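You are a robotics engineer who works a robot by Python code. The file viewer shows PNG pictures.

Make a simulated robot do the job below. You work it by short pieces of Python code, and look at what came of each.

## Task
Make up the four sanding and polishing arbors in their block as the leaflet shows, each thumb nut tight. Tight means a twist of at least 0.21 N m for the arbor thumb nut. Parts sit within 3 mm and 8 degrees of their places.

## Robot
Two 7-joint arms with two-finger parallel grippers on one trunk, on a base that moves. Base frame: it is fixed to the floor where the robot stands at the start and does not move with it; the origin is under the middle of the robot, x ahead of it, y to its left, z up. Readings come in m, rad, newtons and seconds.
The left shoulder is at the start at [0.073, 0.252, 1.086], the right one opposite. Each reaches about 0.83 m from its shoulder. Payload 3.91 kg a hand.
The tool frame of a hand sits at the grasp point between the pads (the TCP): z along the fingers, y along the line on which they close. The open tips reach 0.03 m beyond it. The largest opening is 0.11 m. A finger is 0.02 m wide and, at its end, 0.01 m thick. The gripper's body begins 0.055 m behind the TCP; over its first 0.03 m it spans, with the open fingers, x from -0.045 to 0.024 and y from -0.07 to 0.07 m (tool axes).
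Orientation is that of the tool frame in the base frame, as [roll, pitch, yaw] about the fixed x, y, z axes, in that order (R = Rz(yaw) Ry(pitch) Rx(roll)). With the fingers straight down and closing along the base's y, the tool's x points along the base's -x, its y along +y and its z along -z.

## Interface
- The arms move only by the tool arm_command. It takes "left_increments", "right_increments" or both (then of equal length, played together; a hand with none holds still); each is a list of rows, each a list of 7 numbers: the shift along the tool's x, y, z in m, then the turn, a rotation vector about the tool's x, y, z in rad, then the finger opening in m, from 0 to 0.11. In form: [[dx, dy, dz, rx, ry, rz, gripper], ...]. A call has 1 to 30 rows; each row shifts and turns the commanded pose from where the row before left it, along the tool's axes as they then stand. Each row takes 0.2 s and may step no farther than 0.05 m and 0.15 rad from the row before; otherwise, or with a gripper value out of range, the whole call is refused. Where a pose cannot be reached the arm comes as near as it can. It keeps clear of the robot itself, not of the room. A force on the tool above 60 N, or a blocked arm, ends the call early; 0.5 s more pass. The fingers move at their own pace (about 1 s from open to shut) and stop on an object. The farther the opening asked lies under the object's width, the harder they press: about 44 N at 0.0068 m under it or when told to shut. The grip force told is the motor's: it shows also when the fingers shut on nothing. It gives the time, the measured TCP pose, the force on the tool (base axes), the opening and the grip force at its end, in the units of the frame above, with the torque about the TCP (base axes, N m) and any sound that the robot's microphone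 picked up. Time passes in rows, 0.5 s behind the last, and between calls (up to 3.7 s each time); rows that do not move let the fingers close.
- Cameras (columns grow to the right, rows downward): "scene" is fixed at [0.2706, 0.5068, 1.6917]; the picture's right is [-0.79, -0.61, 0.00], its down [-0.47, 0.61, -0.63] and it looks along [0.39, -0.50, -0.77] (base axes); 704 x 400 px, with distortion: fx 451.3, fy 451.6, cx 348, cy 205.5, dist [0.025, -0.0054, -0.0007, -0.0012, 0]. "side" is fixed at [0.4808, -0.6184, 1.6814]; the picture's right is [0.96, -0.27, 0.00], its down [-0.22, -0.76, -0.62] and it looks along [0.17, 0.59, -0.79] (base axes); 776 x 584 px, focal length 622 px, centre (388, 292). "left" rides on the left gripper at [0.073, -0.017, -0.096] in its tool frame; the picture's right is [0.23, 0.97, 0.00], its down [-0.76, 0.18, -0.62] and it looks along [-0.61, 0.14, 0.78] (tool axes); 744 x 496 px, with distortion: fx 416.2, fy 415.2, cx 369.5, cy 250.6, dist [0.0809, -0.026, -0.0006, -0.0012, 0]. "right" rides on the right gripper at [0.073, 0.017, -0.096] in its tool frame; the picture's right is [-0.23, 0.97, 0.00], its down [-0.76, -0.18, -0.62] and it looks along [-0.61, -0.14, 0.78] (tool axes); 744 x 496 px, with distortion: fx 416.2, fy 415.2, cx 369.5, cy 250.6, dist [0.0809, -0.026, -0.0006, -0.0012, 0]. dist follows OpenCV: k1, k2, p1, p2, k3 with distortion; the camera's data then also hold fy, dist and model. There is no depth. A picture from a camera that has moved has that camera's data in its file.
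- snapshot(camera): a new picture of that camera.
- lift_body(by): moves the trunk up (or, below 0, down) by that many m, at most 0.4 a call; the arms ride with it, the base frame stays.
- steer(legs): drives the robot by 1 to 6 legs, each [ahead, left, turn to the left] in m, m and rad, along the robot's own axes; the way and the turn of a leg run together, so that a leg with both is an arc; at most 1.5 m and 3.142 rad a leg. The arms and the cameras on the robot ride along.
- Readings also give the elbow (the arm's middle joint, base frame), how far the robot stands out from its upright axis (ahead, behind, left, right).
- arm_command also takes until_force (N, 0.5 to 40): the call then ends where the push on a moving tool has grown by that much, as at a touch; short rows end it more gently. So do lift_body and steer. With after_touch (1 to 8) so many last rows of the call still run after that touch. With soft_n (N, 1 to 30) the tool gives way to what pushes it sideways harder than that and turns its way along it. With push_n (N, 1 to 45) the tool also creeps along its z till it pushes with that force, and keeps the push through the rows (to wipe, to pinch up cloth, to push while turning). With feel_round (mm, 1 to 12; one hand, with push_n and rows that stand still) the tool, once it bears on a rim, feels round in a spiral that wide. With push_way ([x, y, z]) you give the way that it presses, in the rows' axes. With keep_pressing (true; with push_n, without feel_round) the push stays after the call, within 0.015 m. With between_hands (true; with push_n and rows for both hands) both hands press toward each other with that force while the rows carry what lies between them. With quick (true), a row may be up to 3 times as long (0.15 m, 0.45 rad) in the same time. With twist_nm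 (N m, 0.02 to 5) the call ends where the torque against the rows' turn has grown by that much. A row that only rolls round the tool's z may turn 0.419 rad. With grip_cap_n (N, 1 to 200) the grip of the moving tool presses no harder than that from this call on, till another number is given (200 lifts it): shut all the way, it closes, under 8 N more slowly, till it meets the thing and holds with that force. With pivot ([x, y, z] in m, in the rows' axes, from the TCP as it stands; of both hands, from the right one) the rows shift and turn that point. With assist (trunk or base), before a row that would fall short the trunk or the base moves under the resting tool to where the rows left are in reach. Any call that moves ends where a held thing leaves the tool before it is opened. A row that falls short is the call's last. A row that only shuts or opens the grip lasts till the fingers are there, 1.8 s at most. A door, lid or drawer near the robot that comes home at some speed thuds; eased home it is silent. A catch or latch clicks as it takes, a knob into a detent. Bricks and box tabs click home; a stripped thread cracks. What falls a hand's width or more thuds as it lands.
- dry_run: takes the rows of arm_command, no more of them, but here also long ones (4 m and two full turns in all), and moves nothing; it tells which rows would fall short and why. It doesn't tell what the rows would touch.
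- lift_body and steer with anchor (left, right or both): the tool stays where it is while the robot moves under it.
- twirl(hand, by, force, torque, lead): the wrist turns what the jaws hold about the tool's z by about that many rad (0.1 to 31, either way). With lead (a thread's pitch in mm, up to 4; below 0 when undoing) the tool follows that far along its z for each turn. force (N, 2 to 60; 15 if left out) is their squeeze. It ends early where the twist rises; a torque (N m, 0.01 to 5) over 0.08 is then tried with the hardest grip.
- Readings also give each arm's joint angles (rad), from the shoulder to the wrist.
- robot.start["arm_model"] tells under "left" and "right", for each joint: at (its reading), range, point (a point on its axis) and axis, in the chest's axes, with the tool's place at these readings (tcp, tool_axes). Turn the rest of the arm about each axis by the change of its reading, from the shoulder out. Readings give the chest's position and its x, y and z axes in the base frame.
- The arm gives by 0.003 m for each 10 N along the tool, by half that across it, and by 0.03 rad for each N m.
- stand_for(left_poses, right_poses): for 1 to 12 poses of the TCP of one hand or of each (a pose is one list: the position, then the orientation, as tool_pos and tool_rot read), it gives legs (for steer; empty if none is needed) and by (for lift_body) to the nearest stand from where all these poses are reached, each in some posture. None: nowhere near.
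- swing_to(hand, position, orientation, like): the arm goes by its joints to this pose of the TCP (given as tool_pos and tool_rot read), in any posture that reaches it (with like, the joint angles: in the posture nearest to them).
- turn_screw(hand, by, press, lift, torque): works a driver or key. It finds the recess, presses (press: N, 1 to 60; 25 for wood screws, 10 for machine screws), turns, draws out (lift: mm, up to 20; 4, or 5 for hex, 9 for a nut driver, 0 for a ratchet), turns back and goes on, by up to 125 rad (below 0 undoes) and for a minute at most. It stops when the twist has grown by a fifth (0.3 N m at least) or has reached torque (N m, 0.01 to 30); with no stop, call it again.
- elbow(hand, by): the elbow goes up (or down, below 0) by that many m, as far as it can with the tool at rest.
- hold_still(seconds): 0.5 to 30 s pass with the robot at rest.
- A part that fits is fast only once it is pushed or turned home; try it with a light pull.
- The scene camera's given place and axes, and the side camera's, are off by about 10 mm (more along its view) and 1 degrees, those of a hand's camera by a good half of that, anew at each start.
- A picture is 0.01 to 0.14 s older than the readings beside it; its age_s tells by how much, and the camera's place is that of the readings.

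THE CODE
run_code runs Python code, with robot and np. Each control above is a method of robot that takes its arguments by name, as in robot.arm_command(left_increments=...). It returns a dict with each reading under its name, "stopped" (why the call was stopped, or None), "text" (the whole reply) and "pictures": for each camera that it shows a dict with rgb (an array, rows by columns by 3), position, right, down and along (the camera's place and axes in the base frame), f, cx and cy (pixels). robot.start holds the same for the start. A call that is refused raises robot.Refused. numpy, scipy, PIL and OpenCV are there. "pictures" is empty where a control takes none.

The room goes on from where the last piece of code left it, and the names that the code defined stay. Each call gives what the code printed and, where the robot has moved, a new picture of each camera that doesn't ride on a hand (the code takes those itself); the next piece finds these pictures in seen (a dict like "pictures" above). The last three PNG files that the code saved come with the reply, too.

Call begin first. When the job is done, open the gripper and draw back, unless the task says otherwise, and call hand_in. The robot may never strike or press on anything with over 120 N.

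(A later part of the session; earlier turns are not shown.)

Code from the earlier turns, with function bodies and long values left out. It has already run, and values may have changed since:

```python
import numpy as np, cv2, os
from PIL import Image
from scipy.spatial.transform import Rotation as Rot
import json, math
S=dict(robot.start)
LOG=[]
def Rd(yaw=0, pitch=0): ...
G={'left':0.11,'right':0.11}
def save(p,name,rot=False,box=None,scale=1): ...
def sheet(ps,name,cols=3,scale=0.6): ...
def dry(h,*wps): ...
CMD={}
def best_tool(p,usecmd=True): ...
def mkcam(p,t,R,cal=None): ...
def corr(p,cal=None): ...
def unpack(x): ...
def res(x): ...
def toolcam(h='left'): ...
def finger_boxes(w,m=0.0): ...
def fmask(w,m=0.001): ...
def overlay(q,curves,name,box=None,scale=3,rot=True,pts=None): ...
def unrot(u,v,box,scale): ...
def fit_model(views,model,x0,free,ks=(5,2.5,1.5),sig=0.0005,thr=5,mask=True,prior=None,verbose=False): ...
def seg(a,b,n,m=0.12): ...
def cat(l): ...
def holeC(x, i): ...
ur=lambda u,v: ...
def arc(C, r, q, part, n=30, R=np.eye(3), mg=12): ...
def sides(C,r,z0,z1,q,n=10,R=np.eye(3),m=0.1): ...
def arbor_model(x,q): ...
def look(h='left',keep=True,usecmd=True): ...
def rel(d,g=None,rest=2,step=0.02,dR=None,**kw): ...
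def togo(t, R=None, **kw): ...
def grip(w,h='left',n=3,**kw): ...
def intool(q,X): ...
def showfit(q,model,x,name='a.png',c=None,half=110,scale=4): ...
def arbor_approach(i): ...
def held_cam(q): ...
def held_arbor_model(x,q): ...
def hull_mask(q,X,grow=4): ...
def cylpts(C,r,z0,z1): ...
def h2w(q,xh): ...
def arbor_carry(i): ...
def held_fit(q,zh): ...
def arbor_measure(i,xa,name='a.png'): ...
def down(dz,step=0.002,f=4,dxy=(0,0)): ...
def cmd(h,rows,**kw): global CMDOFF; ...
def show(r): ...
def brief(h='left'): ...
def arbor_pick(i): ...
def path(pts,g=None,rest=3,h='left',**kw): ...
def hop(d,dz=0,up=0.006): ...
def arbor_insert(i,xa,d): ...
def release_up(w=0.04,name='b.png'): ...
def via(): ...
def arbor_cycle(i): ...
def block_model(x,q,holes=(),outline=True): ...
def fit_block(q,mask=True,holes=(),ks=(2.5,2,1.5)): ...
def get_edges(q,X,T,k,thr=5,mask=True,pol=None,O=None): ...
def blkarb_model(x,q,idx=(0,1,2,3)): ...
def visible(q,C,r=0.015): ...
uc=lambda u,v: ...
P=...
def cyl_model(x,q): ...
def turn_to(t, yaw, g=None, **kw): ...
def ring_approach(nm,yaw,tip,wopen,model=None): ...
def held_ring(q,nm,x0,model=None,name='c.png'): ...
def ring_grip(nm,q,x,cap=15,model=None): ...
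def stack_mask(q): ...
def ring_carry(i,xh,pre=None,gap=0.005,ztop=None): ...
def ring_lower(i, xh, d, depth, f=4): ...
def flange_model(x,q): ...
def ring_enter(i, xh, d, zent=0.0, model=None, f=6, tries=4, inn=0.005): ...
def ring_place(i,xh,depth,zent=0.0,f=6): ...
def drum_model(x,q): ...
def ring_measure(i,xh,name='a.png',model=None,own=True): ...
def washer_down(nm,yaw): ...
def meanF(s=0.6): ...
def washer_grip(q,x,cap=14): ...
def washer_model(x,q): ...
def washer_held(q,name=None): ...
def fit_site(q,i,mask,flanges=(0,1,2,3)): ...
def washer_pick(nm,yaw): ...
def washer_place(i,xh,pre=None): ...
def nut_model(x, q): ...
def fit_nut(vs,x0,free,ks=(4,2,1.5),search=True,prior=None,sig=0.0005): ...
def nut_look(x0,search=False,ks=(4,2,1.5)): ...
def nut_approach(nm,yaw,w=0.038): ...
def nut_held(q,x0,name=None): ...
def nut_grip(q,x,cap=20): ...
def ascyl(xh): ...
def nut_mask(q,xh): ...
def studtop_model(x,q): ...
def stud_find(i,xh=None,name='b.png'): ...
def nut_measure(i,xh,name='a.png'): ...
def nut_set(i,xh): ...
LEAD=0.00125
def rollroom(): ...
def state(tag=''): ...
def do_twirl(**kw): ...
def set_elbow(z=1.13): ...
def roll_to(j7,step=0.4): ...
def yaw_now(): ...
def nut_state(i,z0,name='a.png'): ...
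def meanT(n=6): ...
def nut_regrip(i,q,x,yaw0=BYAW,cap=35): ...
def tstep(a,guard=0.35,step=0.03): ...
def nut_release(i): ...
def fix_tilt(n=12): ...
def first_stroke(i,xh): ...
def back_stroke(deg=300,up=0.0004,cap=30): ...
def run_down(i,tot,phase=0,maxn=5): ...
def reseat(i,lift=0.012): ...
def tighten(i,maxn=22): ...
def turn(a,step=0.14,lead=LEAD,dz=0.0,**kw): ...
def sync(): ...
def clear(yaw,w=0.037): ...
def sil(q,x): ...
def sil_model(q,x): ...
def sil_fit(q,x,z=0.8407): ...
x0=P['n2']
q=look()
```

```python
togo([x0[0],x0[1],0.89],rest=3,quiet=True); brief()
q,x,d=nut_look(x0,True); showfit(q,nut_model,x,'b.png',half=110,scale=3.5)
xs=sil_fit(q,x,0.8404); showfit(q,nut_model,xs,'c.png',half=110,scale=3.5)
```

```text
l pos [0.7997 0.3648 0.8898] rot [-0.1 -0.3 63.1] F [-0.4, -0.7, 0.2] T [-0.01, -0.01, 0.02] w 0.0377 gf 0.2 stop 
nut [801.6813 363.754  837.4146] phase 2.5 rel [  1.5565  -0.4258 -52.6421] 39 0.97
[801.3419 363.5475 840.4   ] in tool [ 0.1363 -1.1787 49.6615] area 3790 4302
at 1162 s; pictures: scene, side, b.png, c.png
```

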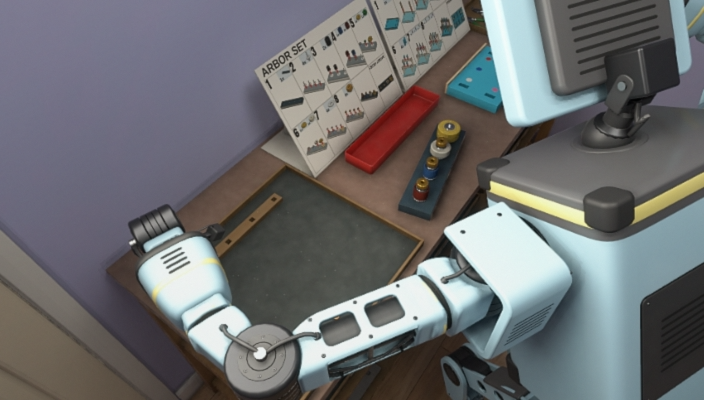

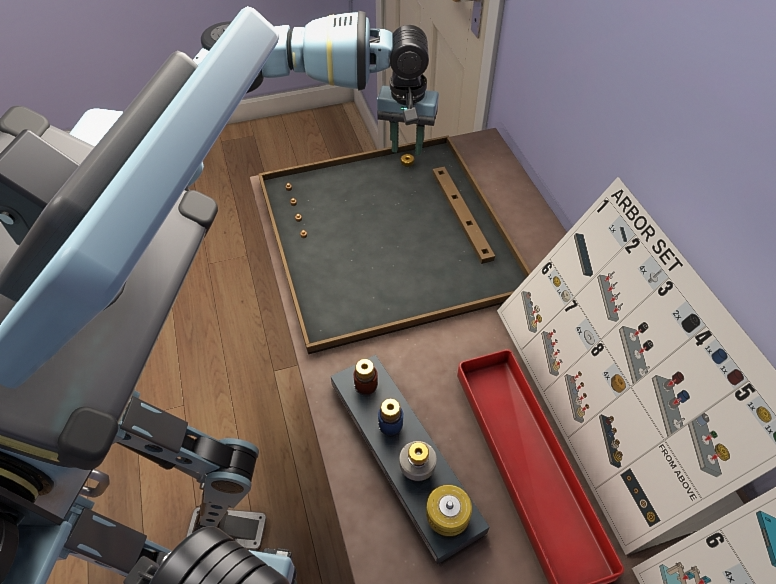

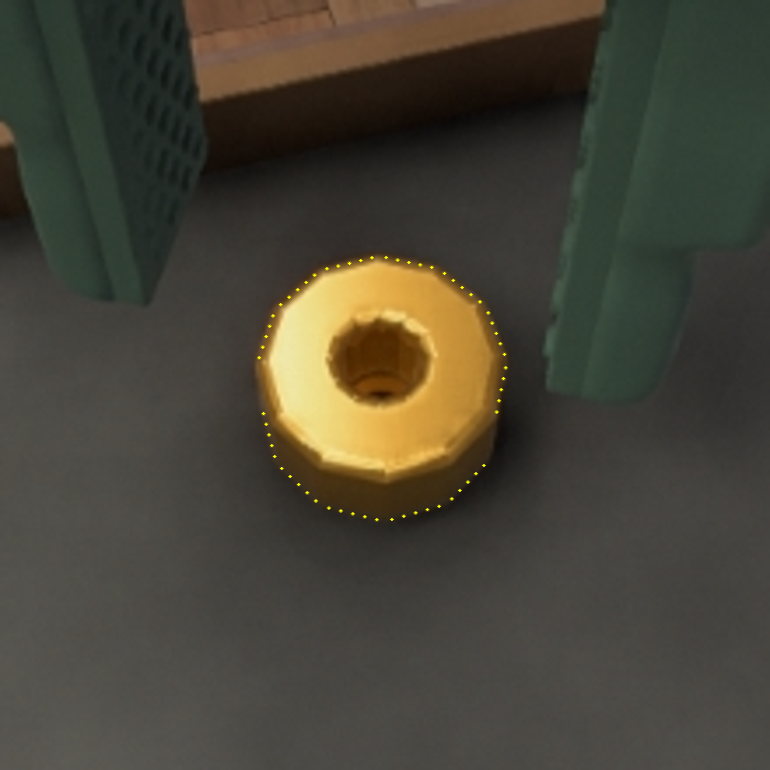

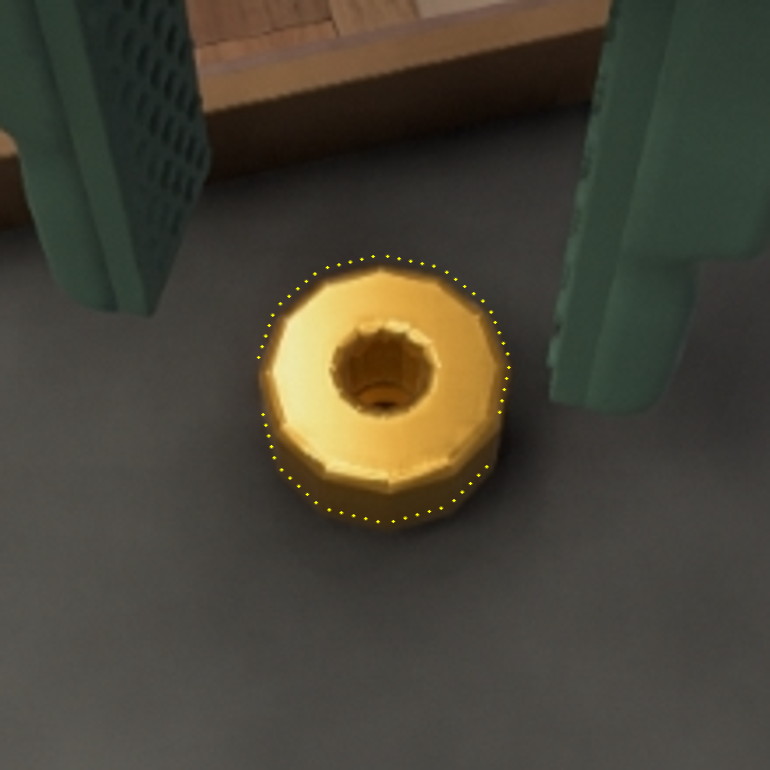

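```python
xx=x.copy(); xx[2]=0.8400; xx[:2]-=(0.8400-x[2])*np.array([np.cos(np.radians(63)),np.sin(np.radians(63))])*0.5
x1,info=fit_nut([q],xx,[0,1],ks=(2,1.5),search=False); d=x1[:3]-q['T'][0]; print(x1*1000,d*1000,info['n'],info['inl'])
rel([d[0],d[1],0],rest=0); r=rel([0,0,0.861-CMD['left'][0][2]],step=0.005,rest=0,until_force=5); brief(); assert not r['stopped']
r=down(0.009,step=0.001,f=3); state('touch'); ZT=CMD['left'][0][2]
rel([0,0,0.0035],step=0.002,rest=3); brief()
q=look(); x1[2]=0.8407+(ZT-0.857)
x1,info=fit_nut([q],x1,[0,1,6],ks=(3,2,1.5),search=False); print(x1*1000,intool(q,x1[:3])*1000,np.degrees(x1[6]),info['n'],info['inl'])
x2,info=fit_nut([q],x1,[0,1,2,6],ks=(2,1.5),search=False); print(x2*1000,intool(q,x2[:3])*1000,np.degrees(x2[6]),info['n'],info['inl'])
showfit(q,nut_model,x1,'b.png',half=110,scale=3.5)
showfit(q,nut_model,x2,'c.png',half=110,scale=3.5)
```

```text
[801.3249 362.7751 840.      13.95    10.3      4.5     44.0158] [  1.2001  -1.4047 -50.0567] 34 0.9117647058823529
l pos [0.8011 0.3627 0.8614] rot [-0.1 -0.3 63.1] F [0.4, 0.2, 0.5] T [-0.01, -0.02, 0.04] w 0.0377 gf 0.1 stop 
l pos [0.8016 0.3621 0.8564] rot [-0.1 -0.3 63.1] F [-0.1, 0.1, 0.1] T [-0.03, -0.01, 0.03] w 0.0377 gf 0.1 stop stopped in row 9 (left hand): the force on the tool changed by as much as w
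touch z 0.8564 cmdz 0.8564 yaw 63.1 F [-0.3, -0.3, 0.9] T [0.05, 0.01, -0.02] j7 1.375 w 0.0377
l pos [0.8006 0.3614 0.8583] rot [-0.1 -0.3 63.1] F [-0.7, 0.3, -0.7] T [0.0, -0.04, -0.01] w 0.0377 gf 0.1 stop 
[801.0183 362.7129 841.0029  13.95    10.3      4.5     36.5303] [-0.504   0.4939 18.3206] 2.0930294512903087 40 0.775
[801.2348 363.5006 839.4288  13.95    10.3      4.5     44.2188] [-1.2995  0.6639 19.8965] 2.533552480336547 40 0.875
at 1168 s; pictures: scene, side, b.png, c.png
```

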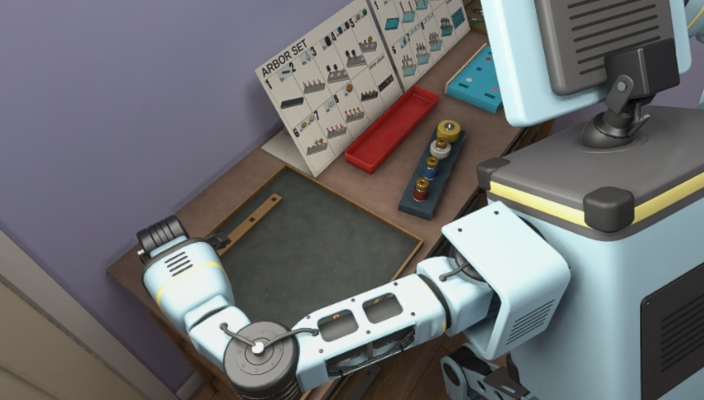

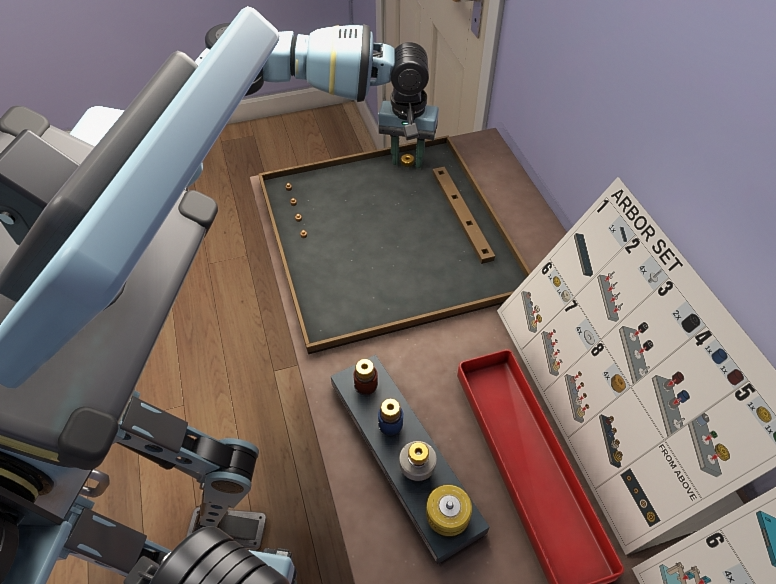

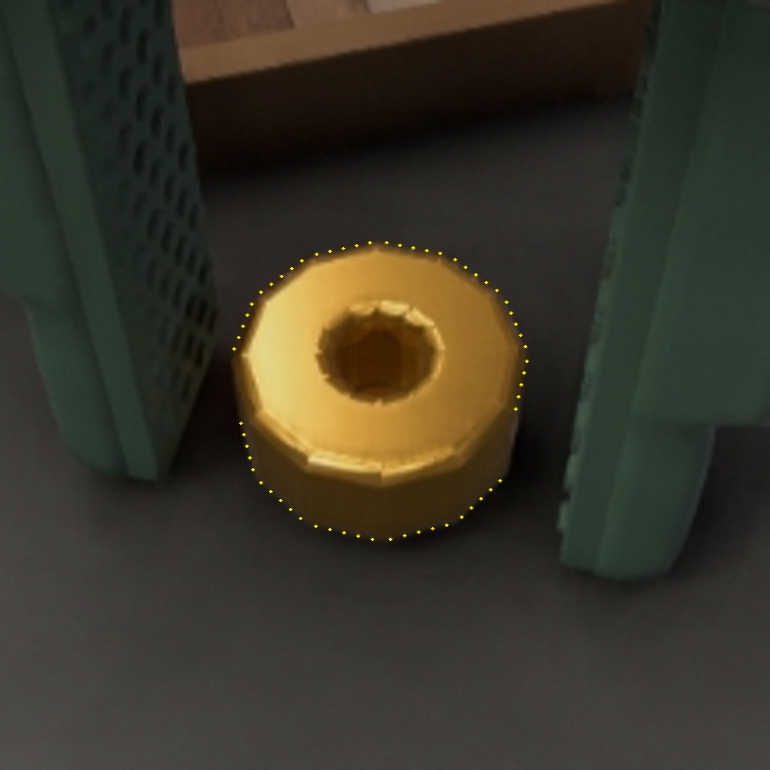

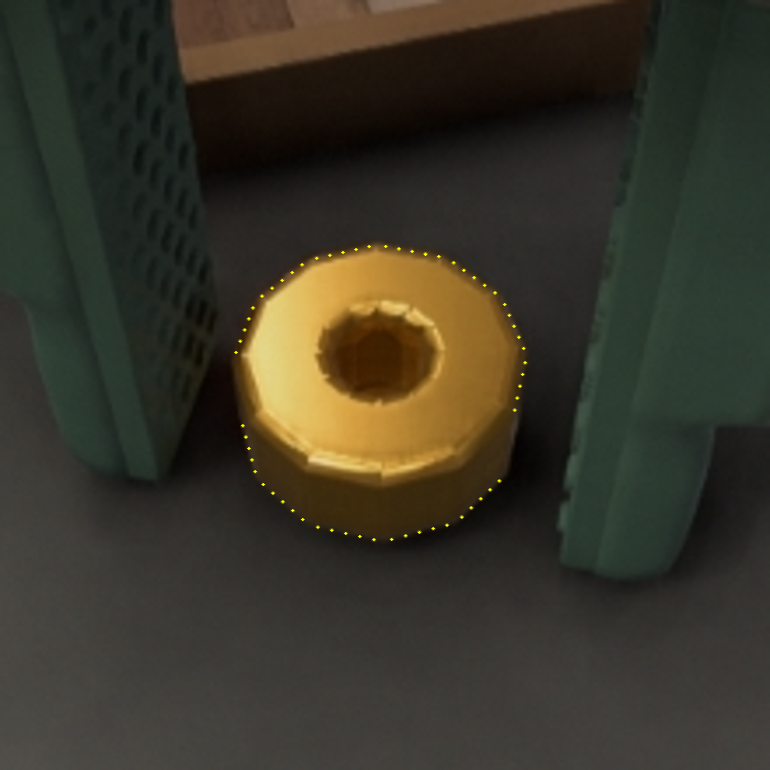

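```python
x=(x1+x2)/2; e=intool(q,x[:3]); t,R=q['T']
hop(R@np.array([e[0],e[1]-0.0004,0])*0.8,up=0.004); grip(0.038,n=2)
q=look(); x,info=fit_nut([q],x,[0,1,6],ks=(3,2,1.5),search=False); e=intool(q,x[:3]); print(x*1000,e*1000,info['n'],info['inl'])
if abs(e[0])>0.0005:
    t,R=q['T']; hop(R@np.array([e[0],e[1]-0.0004,0])*0.7,up=0.004); grip(0.038,n=2)
    q=look(); x,info=fit_nut([q],x,[0,1,6],ks=(3,2,1.5),search=False); e=intool(q,x[:3]); print(x*1000,e*1000,info['n'],info['inl'])
if abs(e[0])<0.0007:
    XN=nut_grip(q,x); print(XN)
```

```text
[801.1653 363.6276 840.2159  13.95    10.3      4.5     43.8395] [-1.0235  0.8247 18.9818] 40 0.95
[801.263  363.9366 840.2159  13.95    10.3      4.5     44.4821] [ 0.1133  0.8963 19.637 ] 45 0.8222222222222222
l pos [0.801  0.3639 0.8591] rot [-0.1 -0.3 63.1] F [-0.4, 0.4, 0.0] T [-0.02, 0.0, 0.01] w 0.0267 gf 17.3 stop 
l pos [0.8026 0.3644 0.8805] rot [-0.1 -0.3 63.1] F [-0.2, 0.2, 0.1] T [-0.03, -0.01, -0.02] w 0.0267 gf 17.3 stop 
held nut [  0.6061   0.3393 -19.637 ] phase 0.2 35 0.89
[ 0.0006  0.0003 -0.0196  0.014   0.0103  0.0045  0.0033]
at 1176 s; pictures: scene, side, c.png
```

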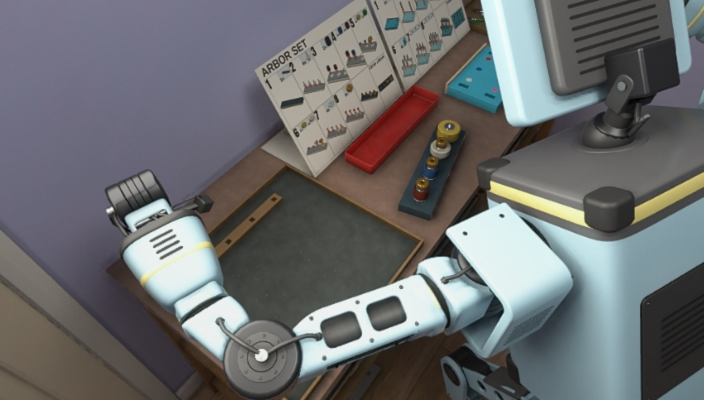

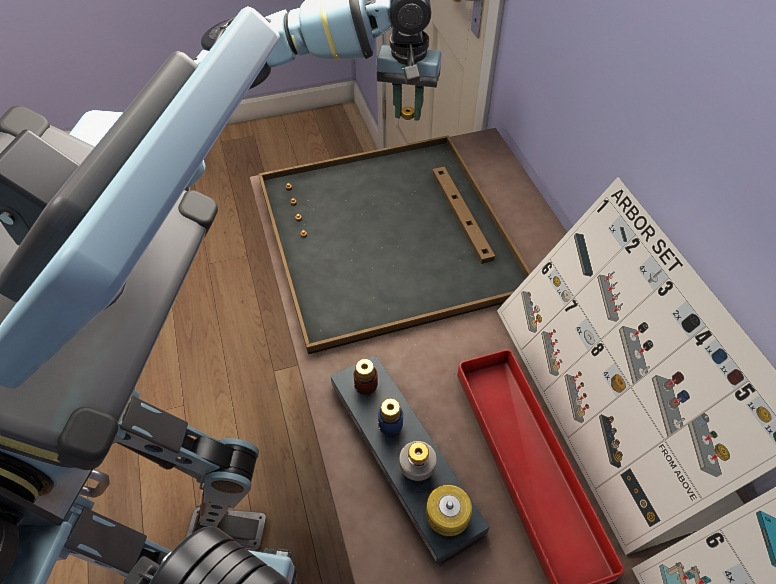

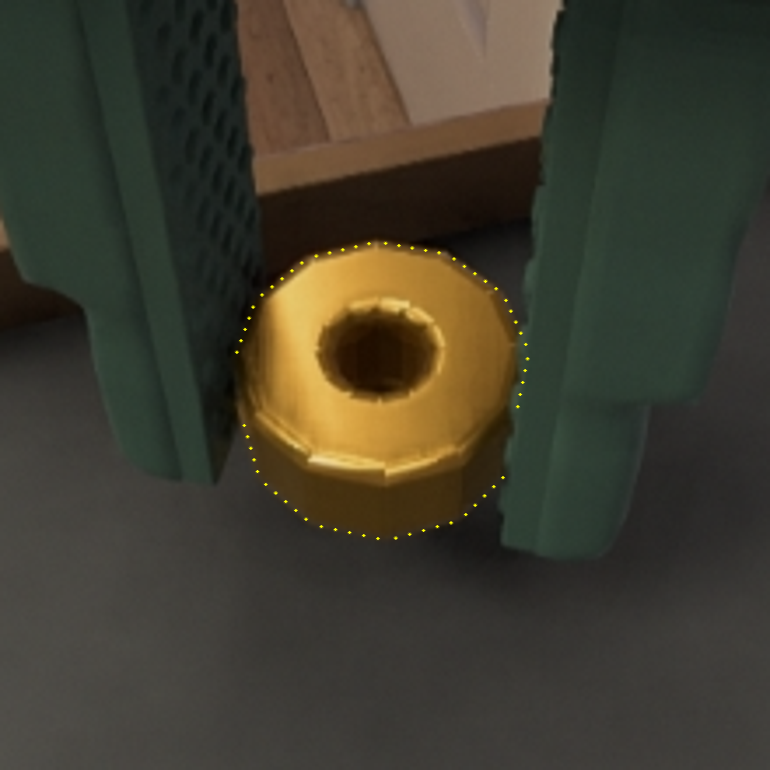

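```python
fix_tilt(8)
ring_carry(3,ascyl(XN),pre=(0.70,0.22,35),gap=0.036); fix_tilt(4); grip(0.0,n=2)
q=look(); XN=nut_held(q,XN,'c.png'); stud_find(3,XN); print(S['left_elbow'],S['left_joint angles'])
```

```text
rot err deg [ 0.034  -0.3125  0.1162]
l pos [ 0.6388 -0.3604  0.9608] rot [ 0.1  0.  14.1] F [0.1, 0.4, -0.9] T [0.02, 0.01, 0.02] w 0.0267 gf 17.2 stop 
rot err deg [ 0.0644 -0.0049 -0.2357]
held nut [  0.7725   0.4285 -19.637 ] phase -0.2 38 0.97
blk d [-0.5  -0.17 -1.83] 81 0.99 stud off [0.3598 0.5208 0.    ] 28 0.79
[0.6256, -0.0557, 1.111] [2.159, -0.047, -1.454, 1.152, 1.578, -1.7, 1.878]
at 1184 s; pictures: scene, side, c.png, b.png
```

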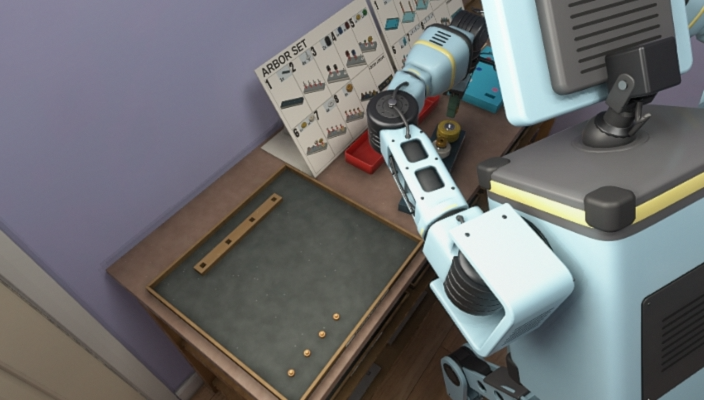

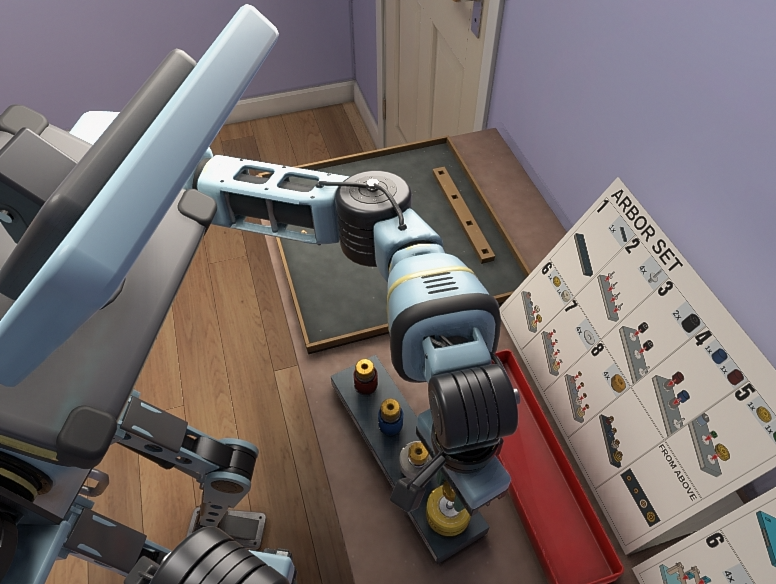

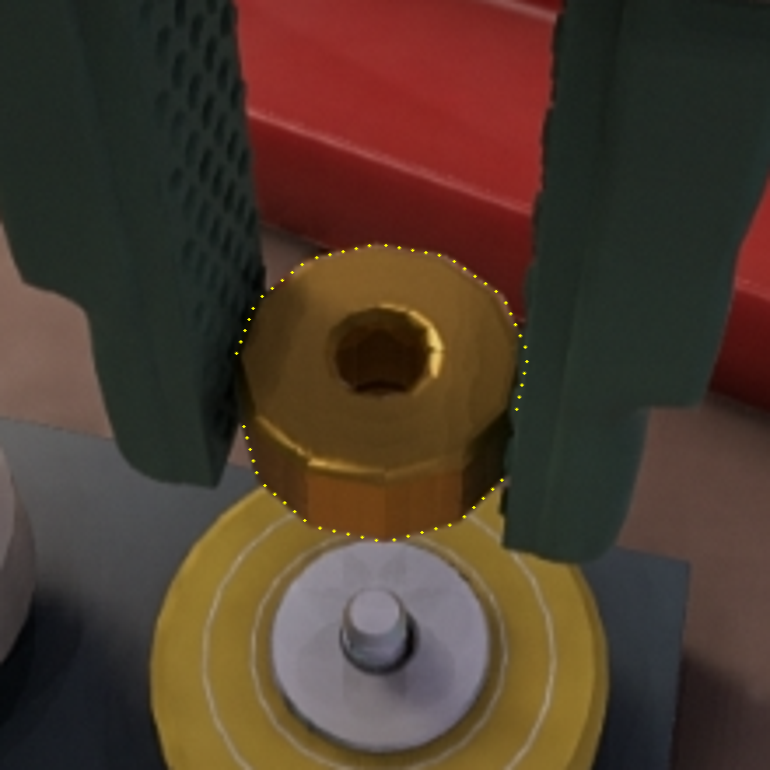

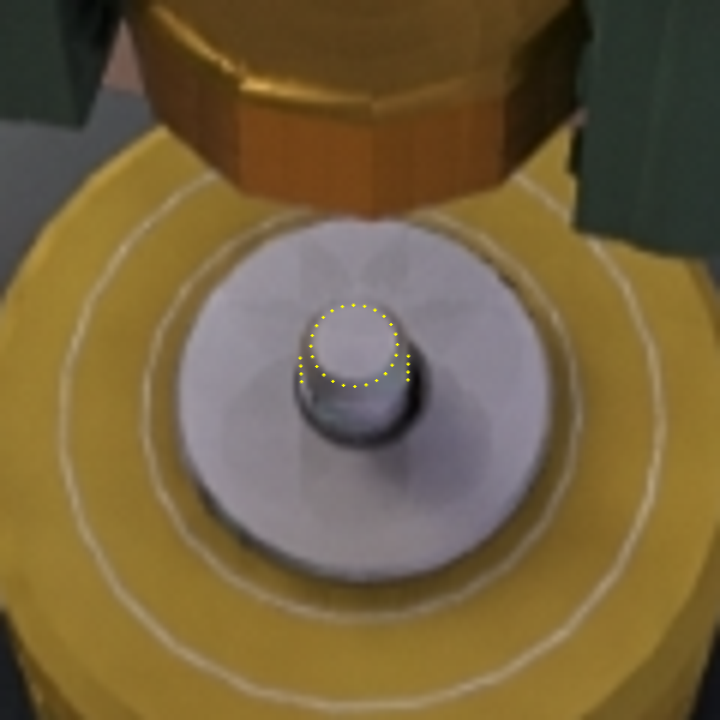

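```python
d=nut_set(3,XN); state('set'); print(S['left_elbow'],S['left_joint angles'])
```

```text
blk d [-0.47 -0.18 -1.87] 14.15 83 0.96 | studtop-nutbottom [ -1.03   0.48 -37.68]
blk d [-0.54 -0.14 -1.65] 14.13 77 0.96 | studtop-nutbottom [ 0.82  0.33 -3.79]
blk d [-0.47 -0.32 -1.74] 14.1 77 0.91 | studtop-nutbottom [-0.18 -0.26 -4.01]
l pos [ 0.6378 -0.3598  0.9218] rot [ 0.1  0.  14.4] F [0.2, 0.2, 0.7] T [0.0, -0.04, 0.0] w 0.0267 gf 17.1 stop stopped in row 17 (left hand): the force on the tool changed by as much as 
blk d [-0.58  0.   -1.93] 14.08 74 0.93 | studtop-nutbottom [-0.05 -0.38  2.12]
set z 0.9218 cmdz 0.9218 yaw 14.5 F [-0.2, 0.2, 0.1] T [-0.02, -0.09, -0.01] j7 1.892 w 0.0267
[0.6286, -0.0502, 1.0939] [2.121, -0.033, -1.508, 1.183, 1.56, -1.635, 1.892]
at 1192 s; pictures: scene, side, a.png
```

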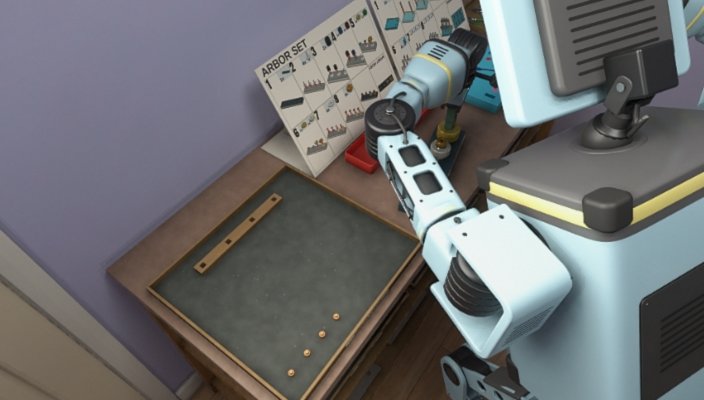

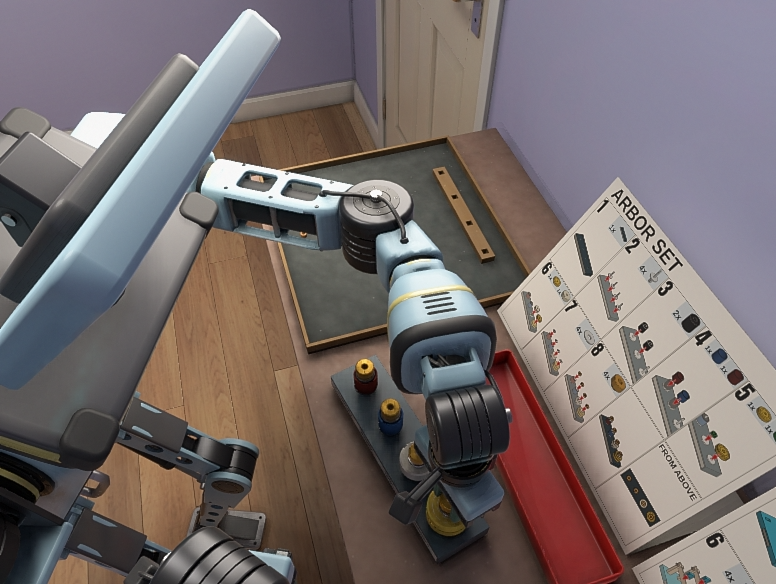

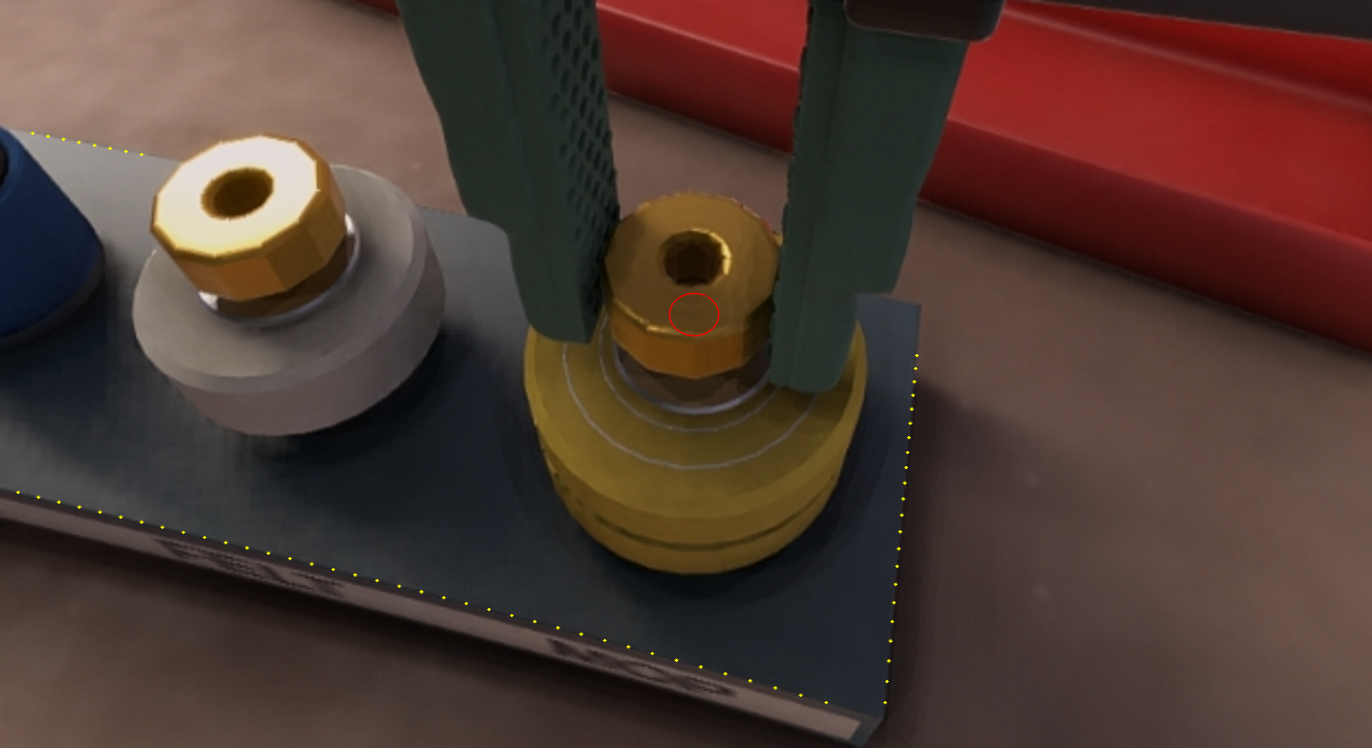

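```python
PV=np.array([-0.0008,0,0])
def turn_pv(a,pv,step=0.14,dz=0.0,**kw):
    n=int(math.ceil(abs(a)/step)); s=pv-Rot.from_rotvec([0,0,a/n]).as_matrix()@pv
    rows=[[s[0],s[1],LEAD*a/n/(2*np.pi)+dz/n,0,0,a/n,G['left']]]*n
    return cmd('left',rows,**kw)
rel([0,0,-0.0012],rest=1); state('press')
TOT=0; a=S['left_joint angles'][6]+2.7; ok=True
for k in range(3):
    r=turn_pv(a/3,PV,twist_nm=0.15,dz=0.0001); state('fwd '+(r['stopped'] or ''))
    if r['stopped']: ok=False; break
    TOT+=a/3
if ok:
    q0=look(); rel([0,0,0.003],step=0.001,rest=2); state('pull'); q1=look()
    rel([0,0,-0.003],step=0.001,rest=2); state('back down')
    sheet([np.array(Image.fromarray(p['rgb']).crop((220,20,520,300)))[::-1,::-1] for p in(q0,q1)],'a.png',2,2.5)
print(TOT,S['left_elbow'])
```

```text
press z 0.9218 cmdz 0.9206 yaw 14.4 F [1.0, 0.3, 2.5] T [0.01, -0.07, 0.04] j7 1.894 w 0.0267
fwd  z 0.921 cmdz 0.9202 yaw -73.3 F [-0.6, -0.8, 2.5] T [-0.02, 0.0, 0.01] j7 0.36 w 0.0267
fwd  z 0.9224 cmdz 0.9198 yaw -161.3 F [-0.9, -2.0, 3.9] T [-0.02, 0.0, 0.02] j7 -1.18 w 0.0267
fwd  z 0.9222 cmdz 0.9194 yaw 111.5 F [-1.9, -1.1, -0.4] T [-0.02, 0.13, 0.02] j7 -2.705 w 0.0267
pull z 0.9225 cmdz 0.9224 yaw 111.5 F [-1.7, 1.1, -3.1] T [0.07, 0.13, 0.03] j7 -2.707 w 0.0267
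back down z 0.9212 cmdz 0.9194 yaw 111.4 F [-1.4, -0.1, -1.1] T [-0.07, 0.11, 0.02] j7 -2.705 w 0.0267
4.594 [0.6298, -0.0517, 1.0903]
at 1206 s; pictures: scene, side, a.png
```

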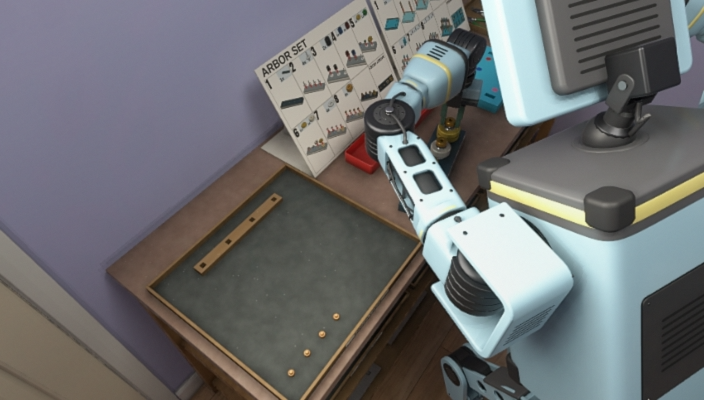

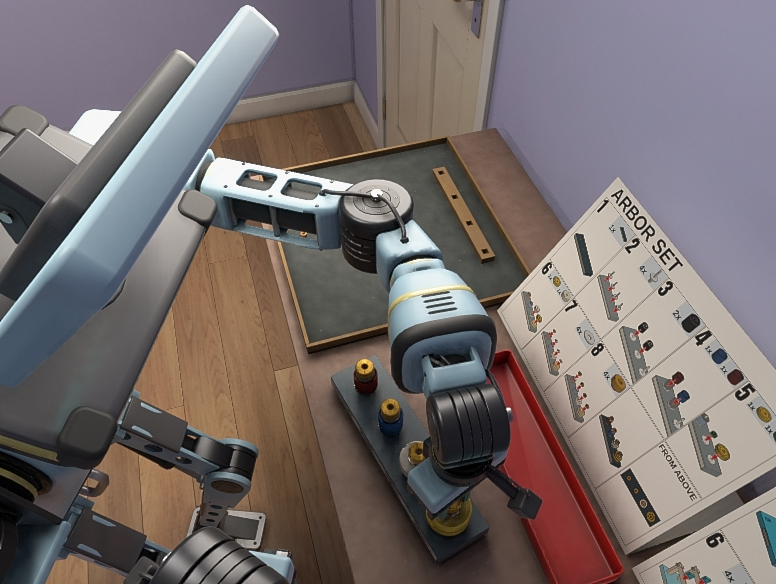

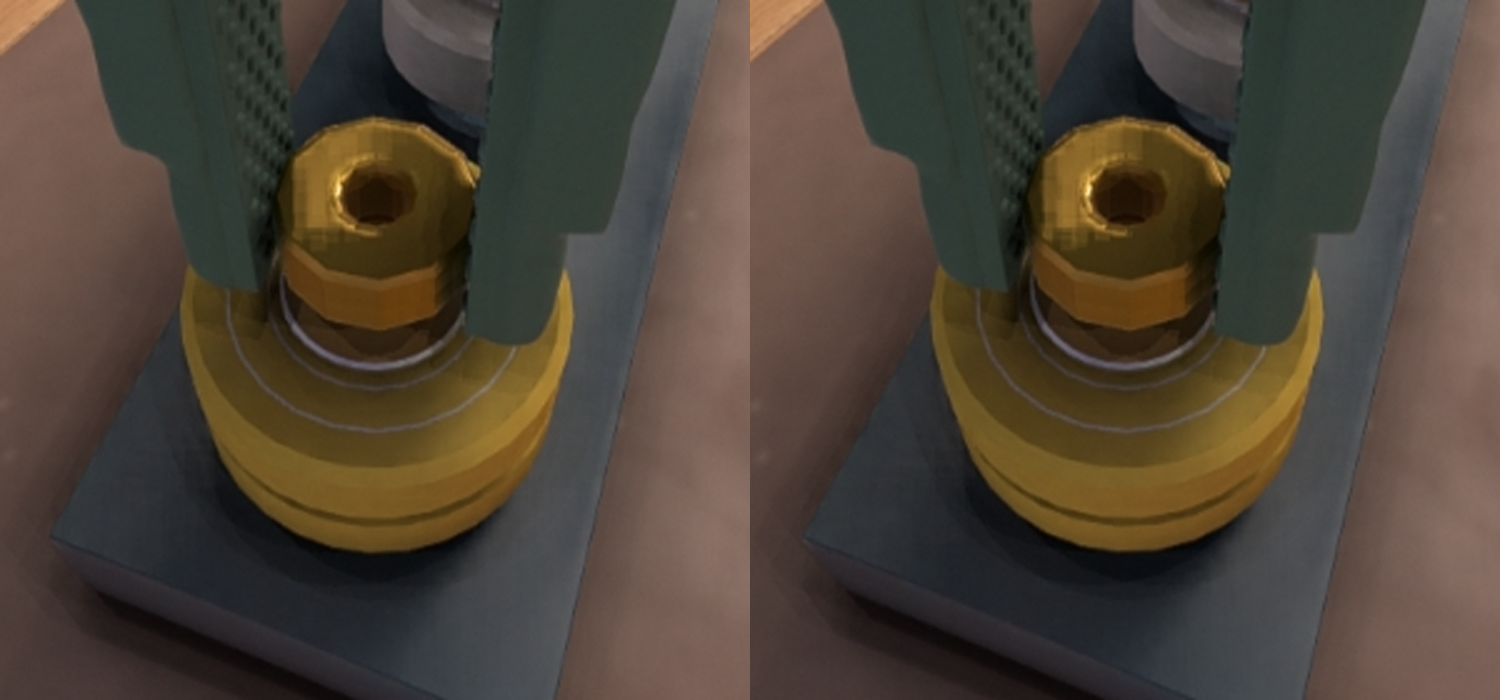

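```python
grip(0.037,n=4); R=CMD['left'][1]; hop(R@PV+np.array([-0.0004,0,0]),up=0.003); state('centred')
TOT,hit=run_down(3,TOT,phase=0); print(TOT,hit); state()
q=look(); save(q,'a.png',rot=True,box=(160,0,584,320),scale=2.5)
```

```text
centred z 0.9209 cmdz 0.9194 yaw 111.4 F [0.4, -0.5, 0.3] T [0.01, 0.0, 0.0] j7 -2.705 w 0.0367
regrip z 0.9217 cmdz 0.9198 yaw 51.4 F [-0.3, 0.2, -0.8] T [-0.03, -0.03, -0.04] j7 2.531 w 0.0265
   tot 5.88 T [-0.01, 0.0, 0.03] F [-1.0, -0.7, -0.5] 
   tot 7.16 T [-0.06, 0.04, 0.04] F [-1.7, -1.2, -0.6] 
   tot 8.44 T [-0.06, 0.09, 0.07] F [-1.9, -1.7, 0.7] 
   tot 9.72 T [0.14, 0.13, 0.01] F [-0.9, 1.3, -0.6] 
regrip z 0.9209 cmdz 0.9188 yaw 57.4 F [-0.6, 0.4, -0.3] T [-0.01, 0.01, 0.0] j7 2.637 w 0.0263
   tot 11.03 T [-0.11, -0.07, 0.04] F [0.9, -2.7, -0.3] 
   tot 12.34 T [-0.15, 0.03, 0.05] F [-1.6, -2.2, -0.2] 
   tot 13.65 T [-0.1, 0.13, 0.03] F [-2.5, -1.8, 0.2] 
   tot 14.97 T [0.03, 0.04, -0.02] F [0.0, -0.9, -0.2] 
regrip z 0.9209 cmdz 0.9177 yaw 57.3 F [-1.0, 0.2, 0.3] T [0.04, 0.0, 0.02] j7 2.63 w 0.0266
   tot 16.27 T [-0.1, -0.07, 0.0] F [0.8, -1.7, 0.2] 
   tot 17.58 T [-0.19, 0.0, -0.01] F [0.0, -2.1, -0.6] 
   tot 18.88 T [-0.02, 0.0, 0.03] F [-0.4, -0.7, 0.3] 
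   tot 20.20 T [-0.06, 0.06, 0.04] F [-1.2, 0.2, 1.0] 
regrip z 0.9212 cmdz 0.9167 yaw 57.8 F [-1.0, -0.3, -0.4] T [-0.03, -0.03, 0.0] j7 2.639 w 0.0265
   tot 21.51 T [-0.14, -0.08, 0.03] F [1.4, -1.9, -1.2] 
   tot 22.82 T [-0.05, 0.07, 0.05] F [-1.1, -0.6, -0.2] 
   tot 24.13 T [-0.07, 0.06, 0.08] F [-1.6, -0.8, -0.2] 
   tot 25.40 T [-0.02, -0.02, 0.01] F [-0.2, 0.4, 0.4] stopped in row 11 (left hand): the torque grew by the amount
25.398000000000003 True
 z 0.9216 cmdz 0.9215 yaw 119.6 F [-0.2, 0.0, -0.5] T [0.0, 0.02, -0.03] j7 -2.56 w 0.0265
at 1283 s; pictures: scene, side, a.png
```

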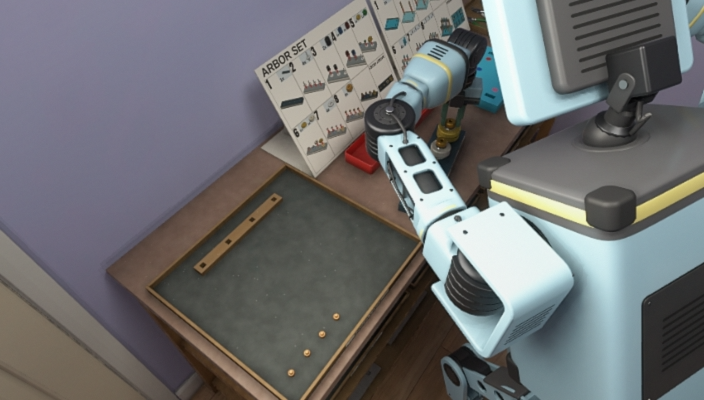

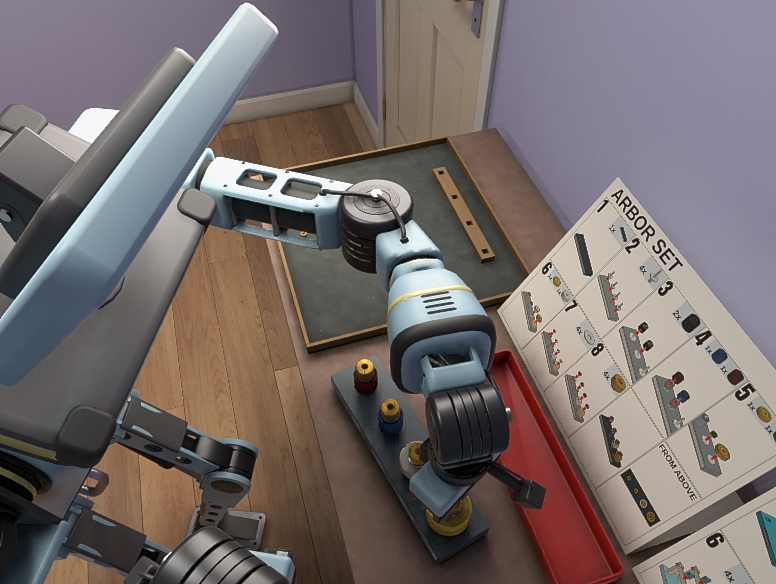

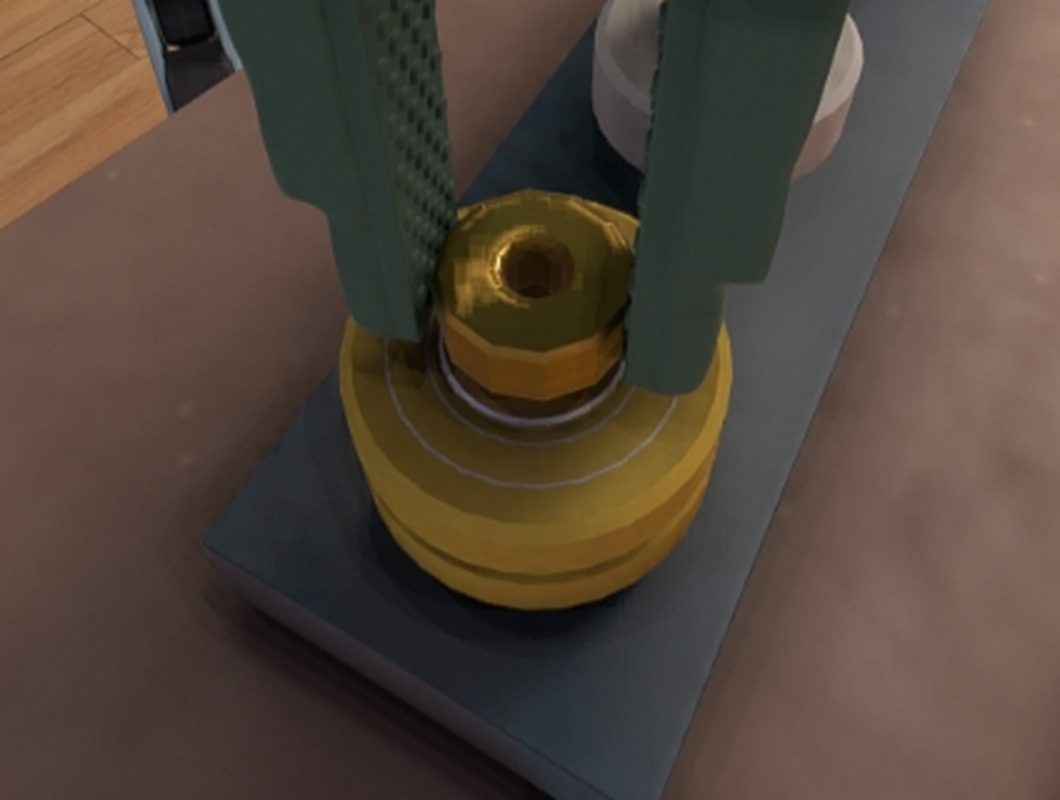

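```python
q,x=reseat(3); meanT(3); q,x,xb=tighten(3); print([l for l in LOG[-60:] if 'sound' in l.lower() or 'crack' in l.lower()][-2:])
```

```text
elbow [0.6233, -0.0514, 1.1369] [2.271, -0.038, -1.698, 1.178, 1.773, -1.513, 1.871]
l pos [ 0.6396 -0.3595  0.9364] rot [ 0.1 -0.  14.4] F [0.6, -0.2, 1.3] T [0.01, 0.03, 0.04] w 0.0405 gf 0.1 stop 
blk d [-0.59 -0.73 -2.59] 14.11 74 0.96 | nut - hole [-0.62  0.43 54.66] phase 3.0 55 0.91 in tool [ 1.94  0.53 37.72]
blk d [-0.63 -0.33 -2.09] 14.14 65 0.95 | nut - hole [-0.68  0.79 54.63] phase 3.3 53 0.98 in tool [ 0.05  0.88 19.71]
l pos [ 0.6378 -0.3597  0.9193] rot [0.1 0.  3. ] F [-0.6, 0.7, -0.5] T [0.04, 0.0, -0.01] w 0.0262 gf 33.9 stop 
  Tz [ 0.02 -0.02  0.03] mean T [-0.027 -0.003  0.01 ] F [-0.5  0.4 -0.1] j7 1.679 w 0.0262 34.9
  j7 1.487 Tz [0.2, 0.16, 0.09] 0.15 F [-0.3, 0.0, 0.5] w 0.0262 
  j7 1.285 Tz [0.2, 0.14, 0.12] 0.153 F [-0.8, 0.2, 0.5] w 0.0262 
  j7 1.087 Tz [0.26, 0.16, 0.13] 0.183 F [-1.6, 2.1, 0.7] w 0.0262 
  j7 0.89 Tz [0.3, 0.23, 0.15] 0.227 F [-0.1, 1.7, -0.1] w 0.0263 
  j7 0.691 Tz [0.28, 0.24, 0.2] 0.24 F [0.0, 1.3, 0.3] w 0.0263 
  j7 0.487 Tz [0.3, 0.26, 0.19] 0.25 F [-0.1, 2.7, 1.1] w 0.0263 
  j7 0.29 Tz [0.36, 0.27, 0.25] 0.293 F [0.1, 0.8, 0.7] w 0.0264 
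blk d [-1.21 -0.27 -0.27] 14.05 31 1.0 | nut - hole [ 0.33  0.04 51.74] phase 16.9 36 0.97 in tool [-0.1   0.23 20.06]
[]
at 1320 s; pictures: scene, side, a.png
```

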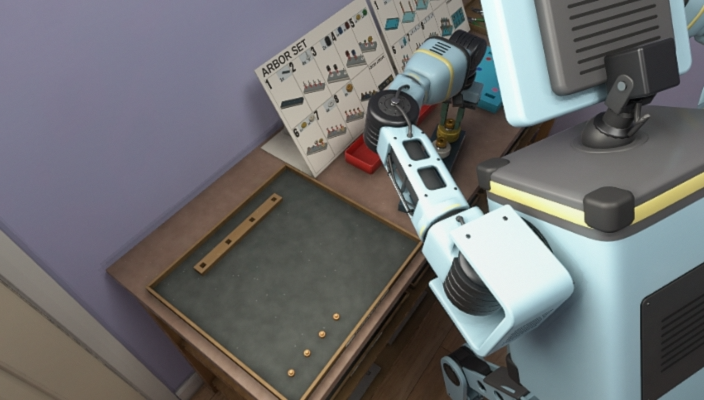

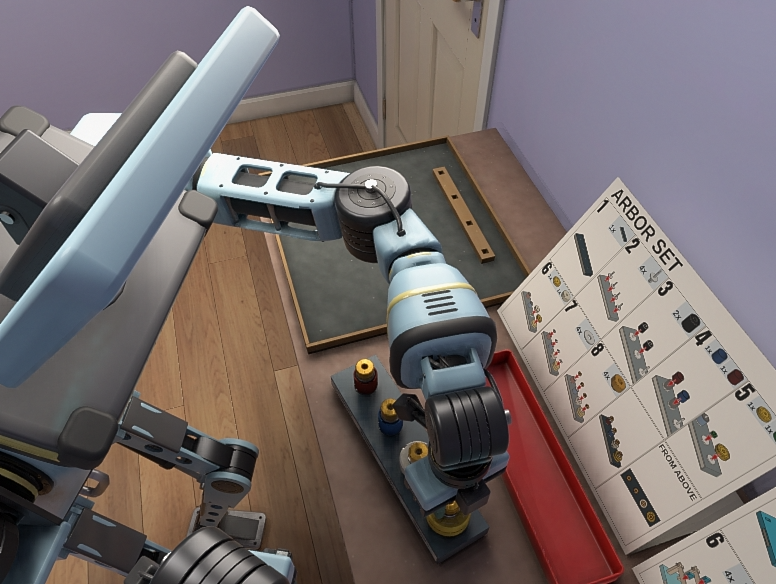

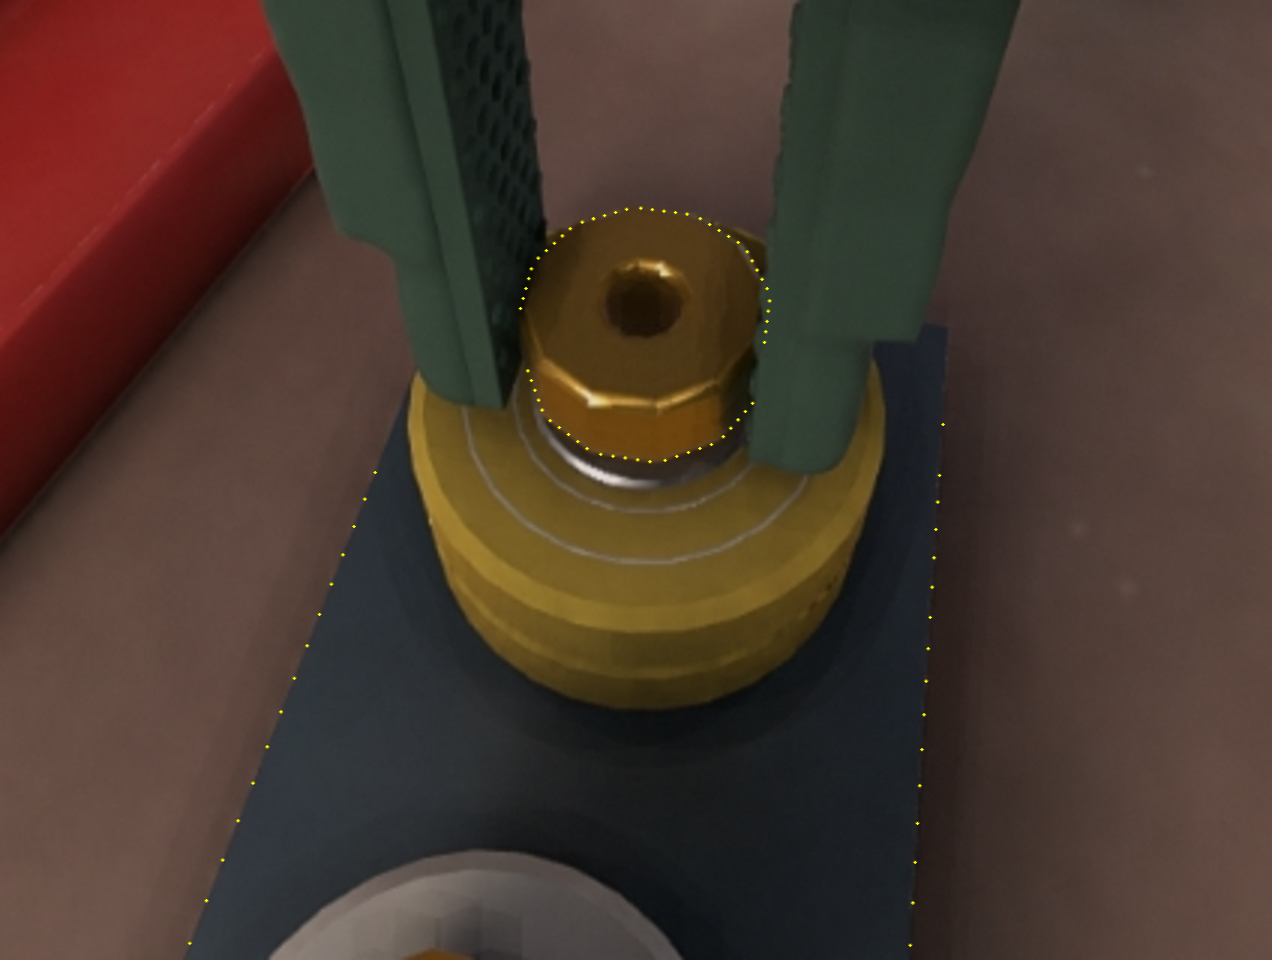

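```python
T,st=tstep(0.15,guard=0.3)
grip(0.040,n=4); sync(); nut_release(3); print([l for l in LOG if 'sound' in l.lower() or 'crack' in l.lower()][-3:])
```

```text
j7 0.145 Tz [0.39, 0.36, 0.36] 0.37 F [1.3, 1.6, 0.1] w 0.0266 
blk d [-1.58 -1.67 -1.76] 14.13 76 0.93 | nut - hole [ 0.02  0.55 53.25] phase 15.8 54 0.89 in tool [ 3.19 -0.87 52.9 ]
[2.325, -0.038, -1.623, 1.143, 1.796, -1.604, 1.848]
[]
at 1329 s; pictures: scene, side, b.png
```

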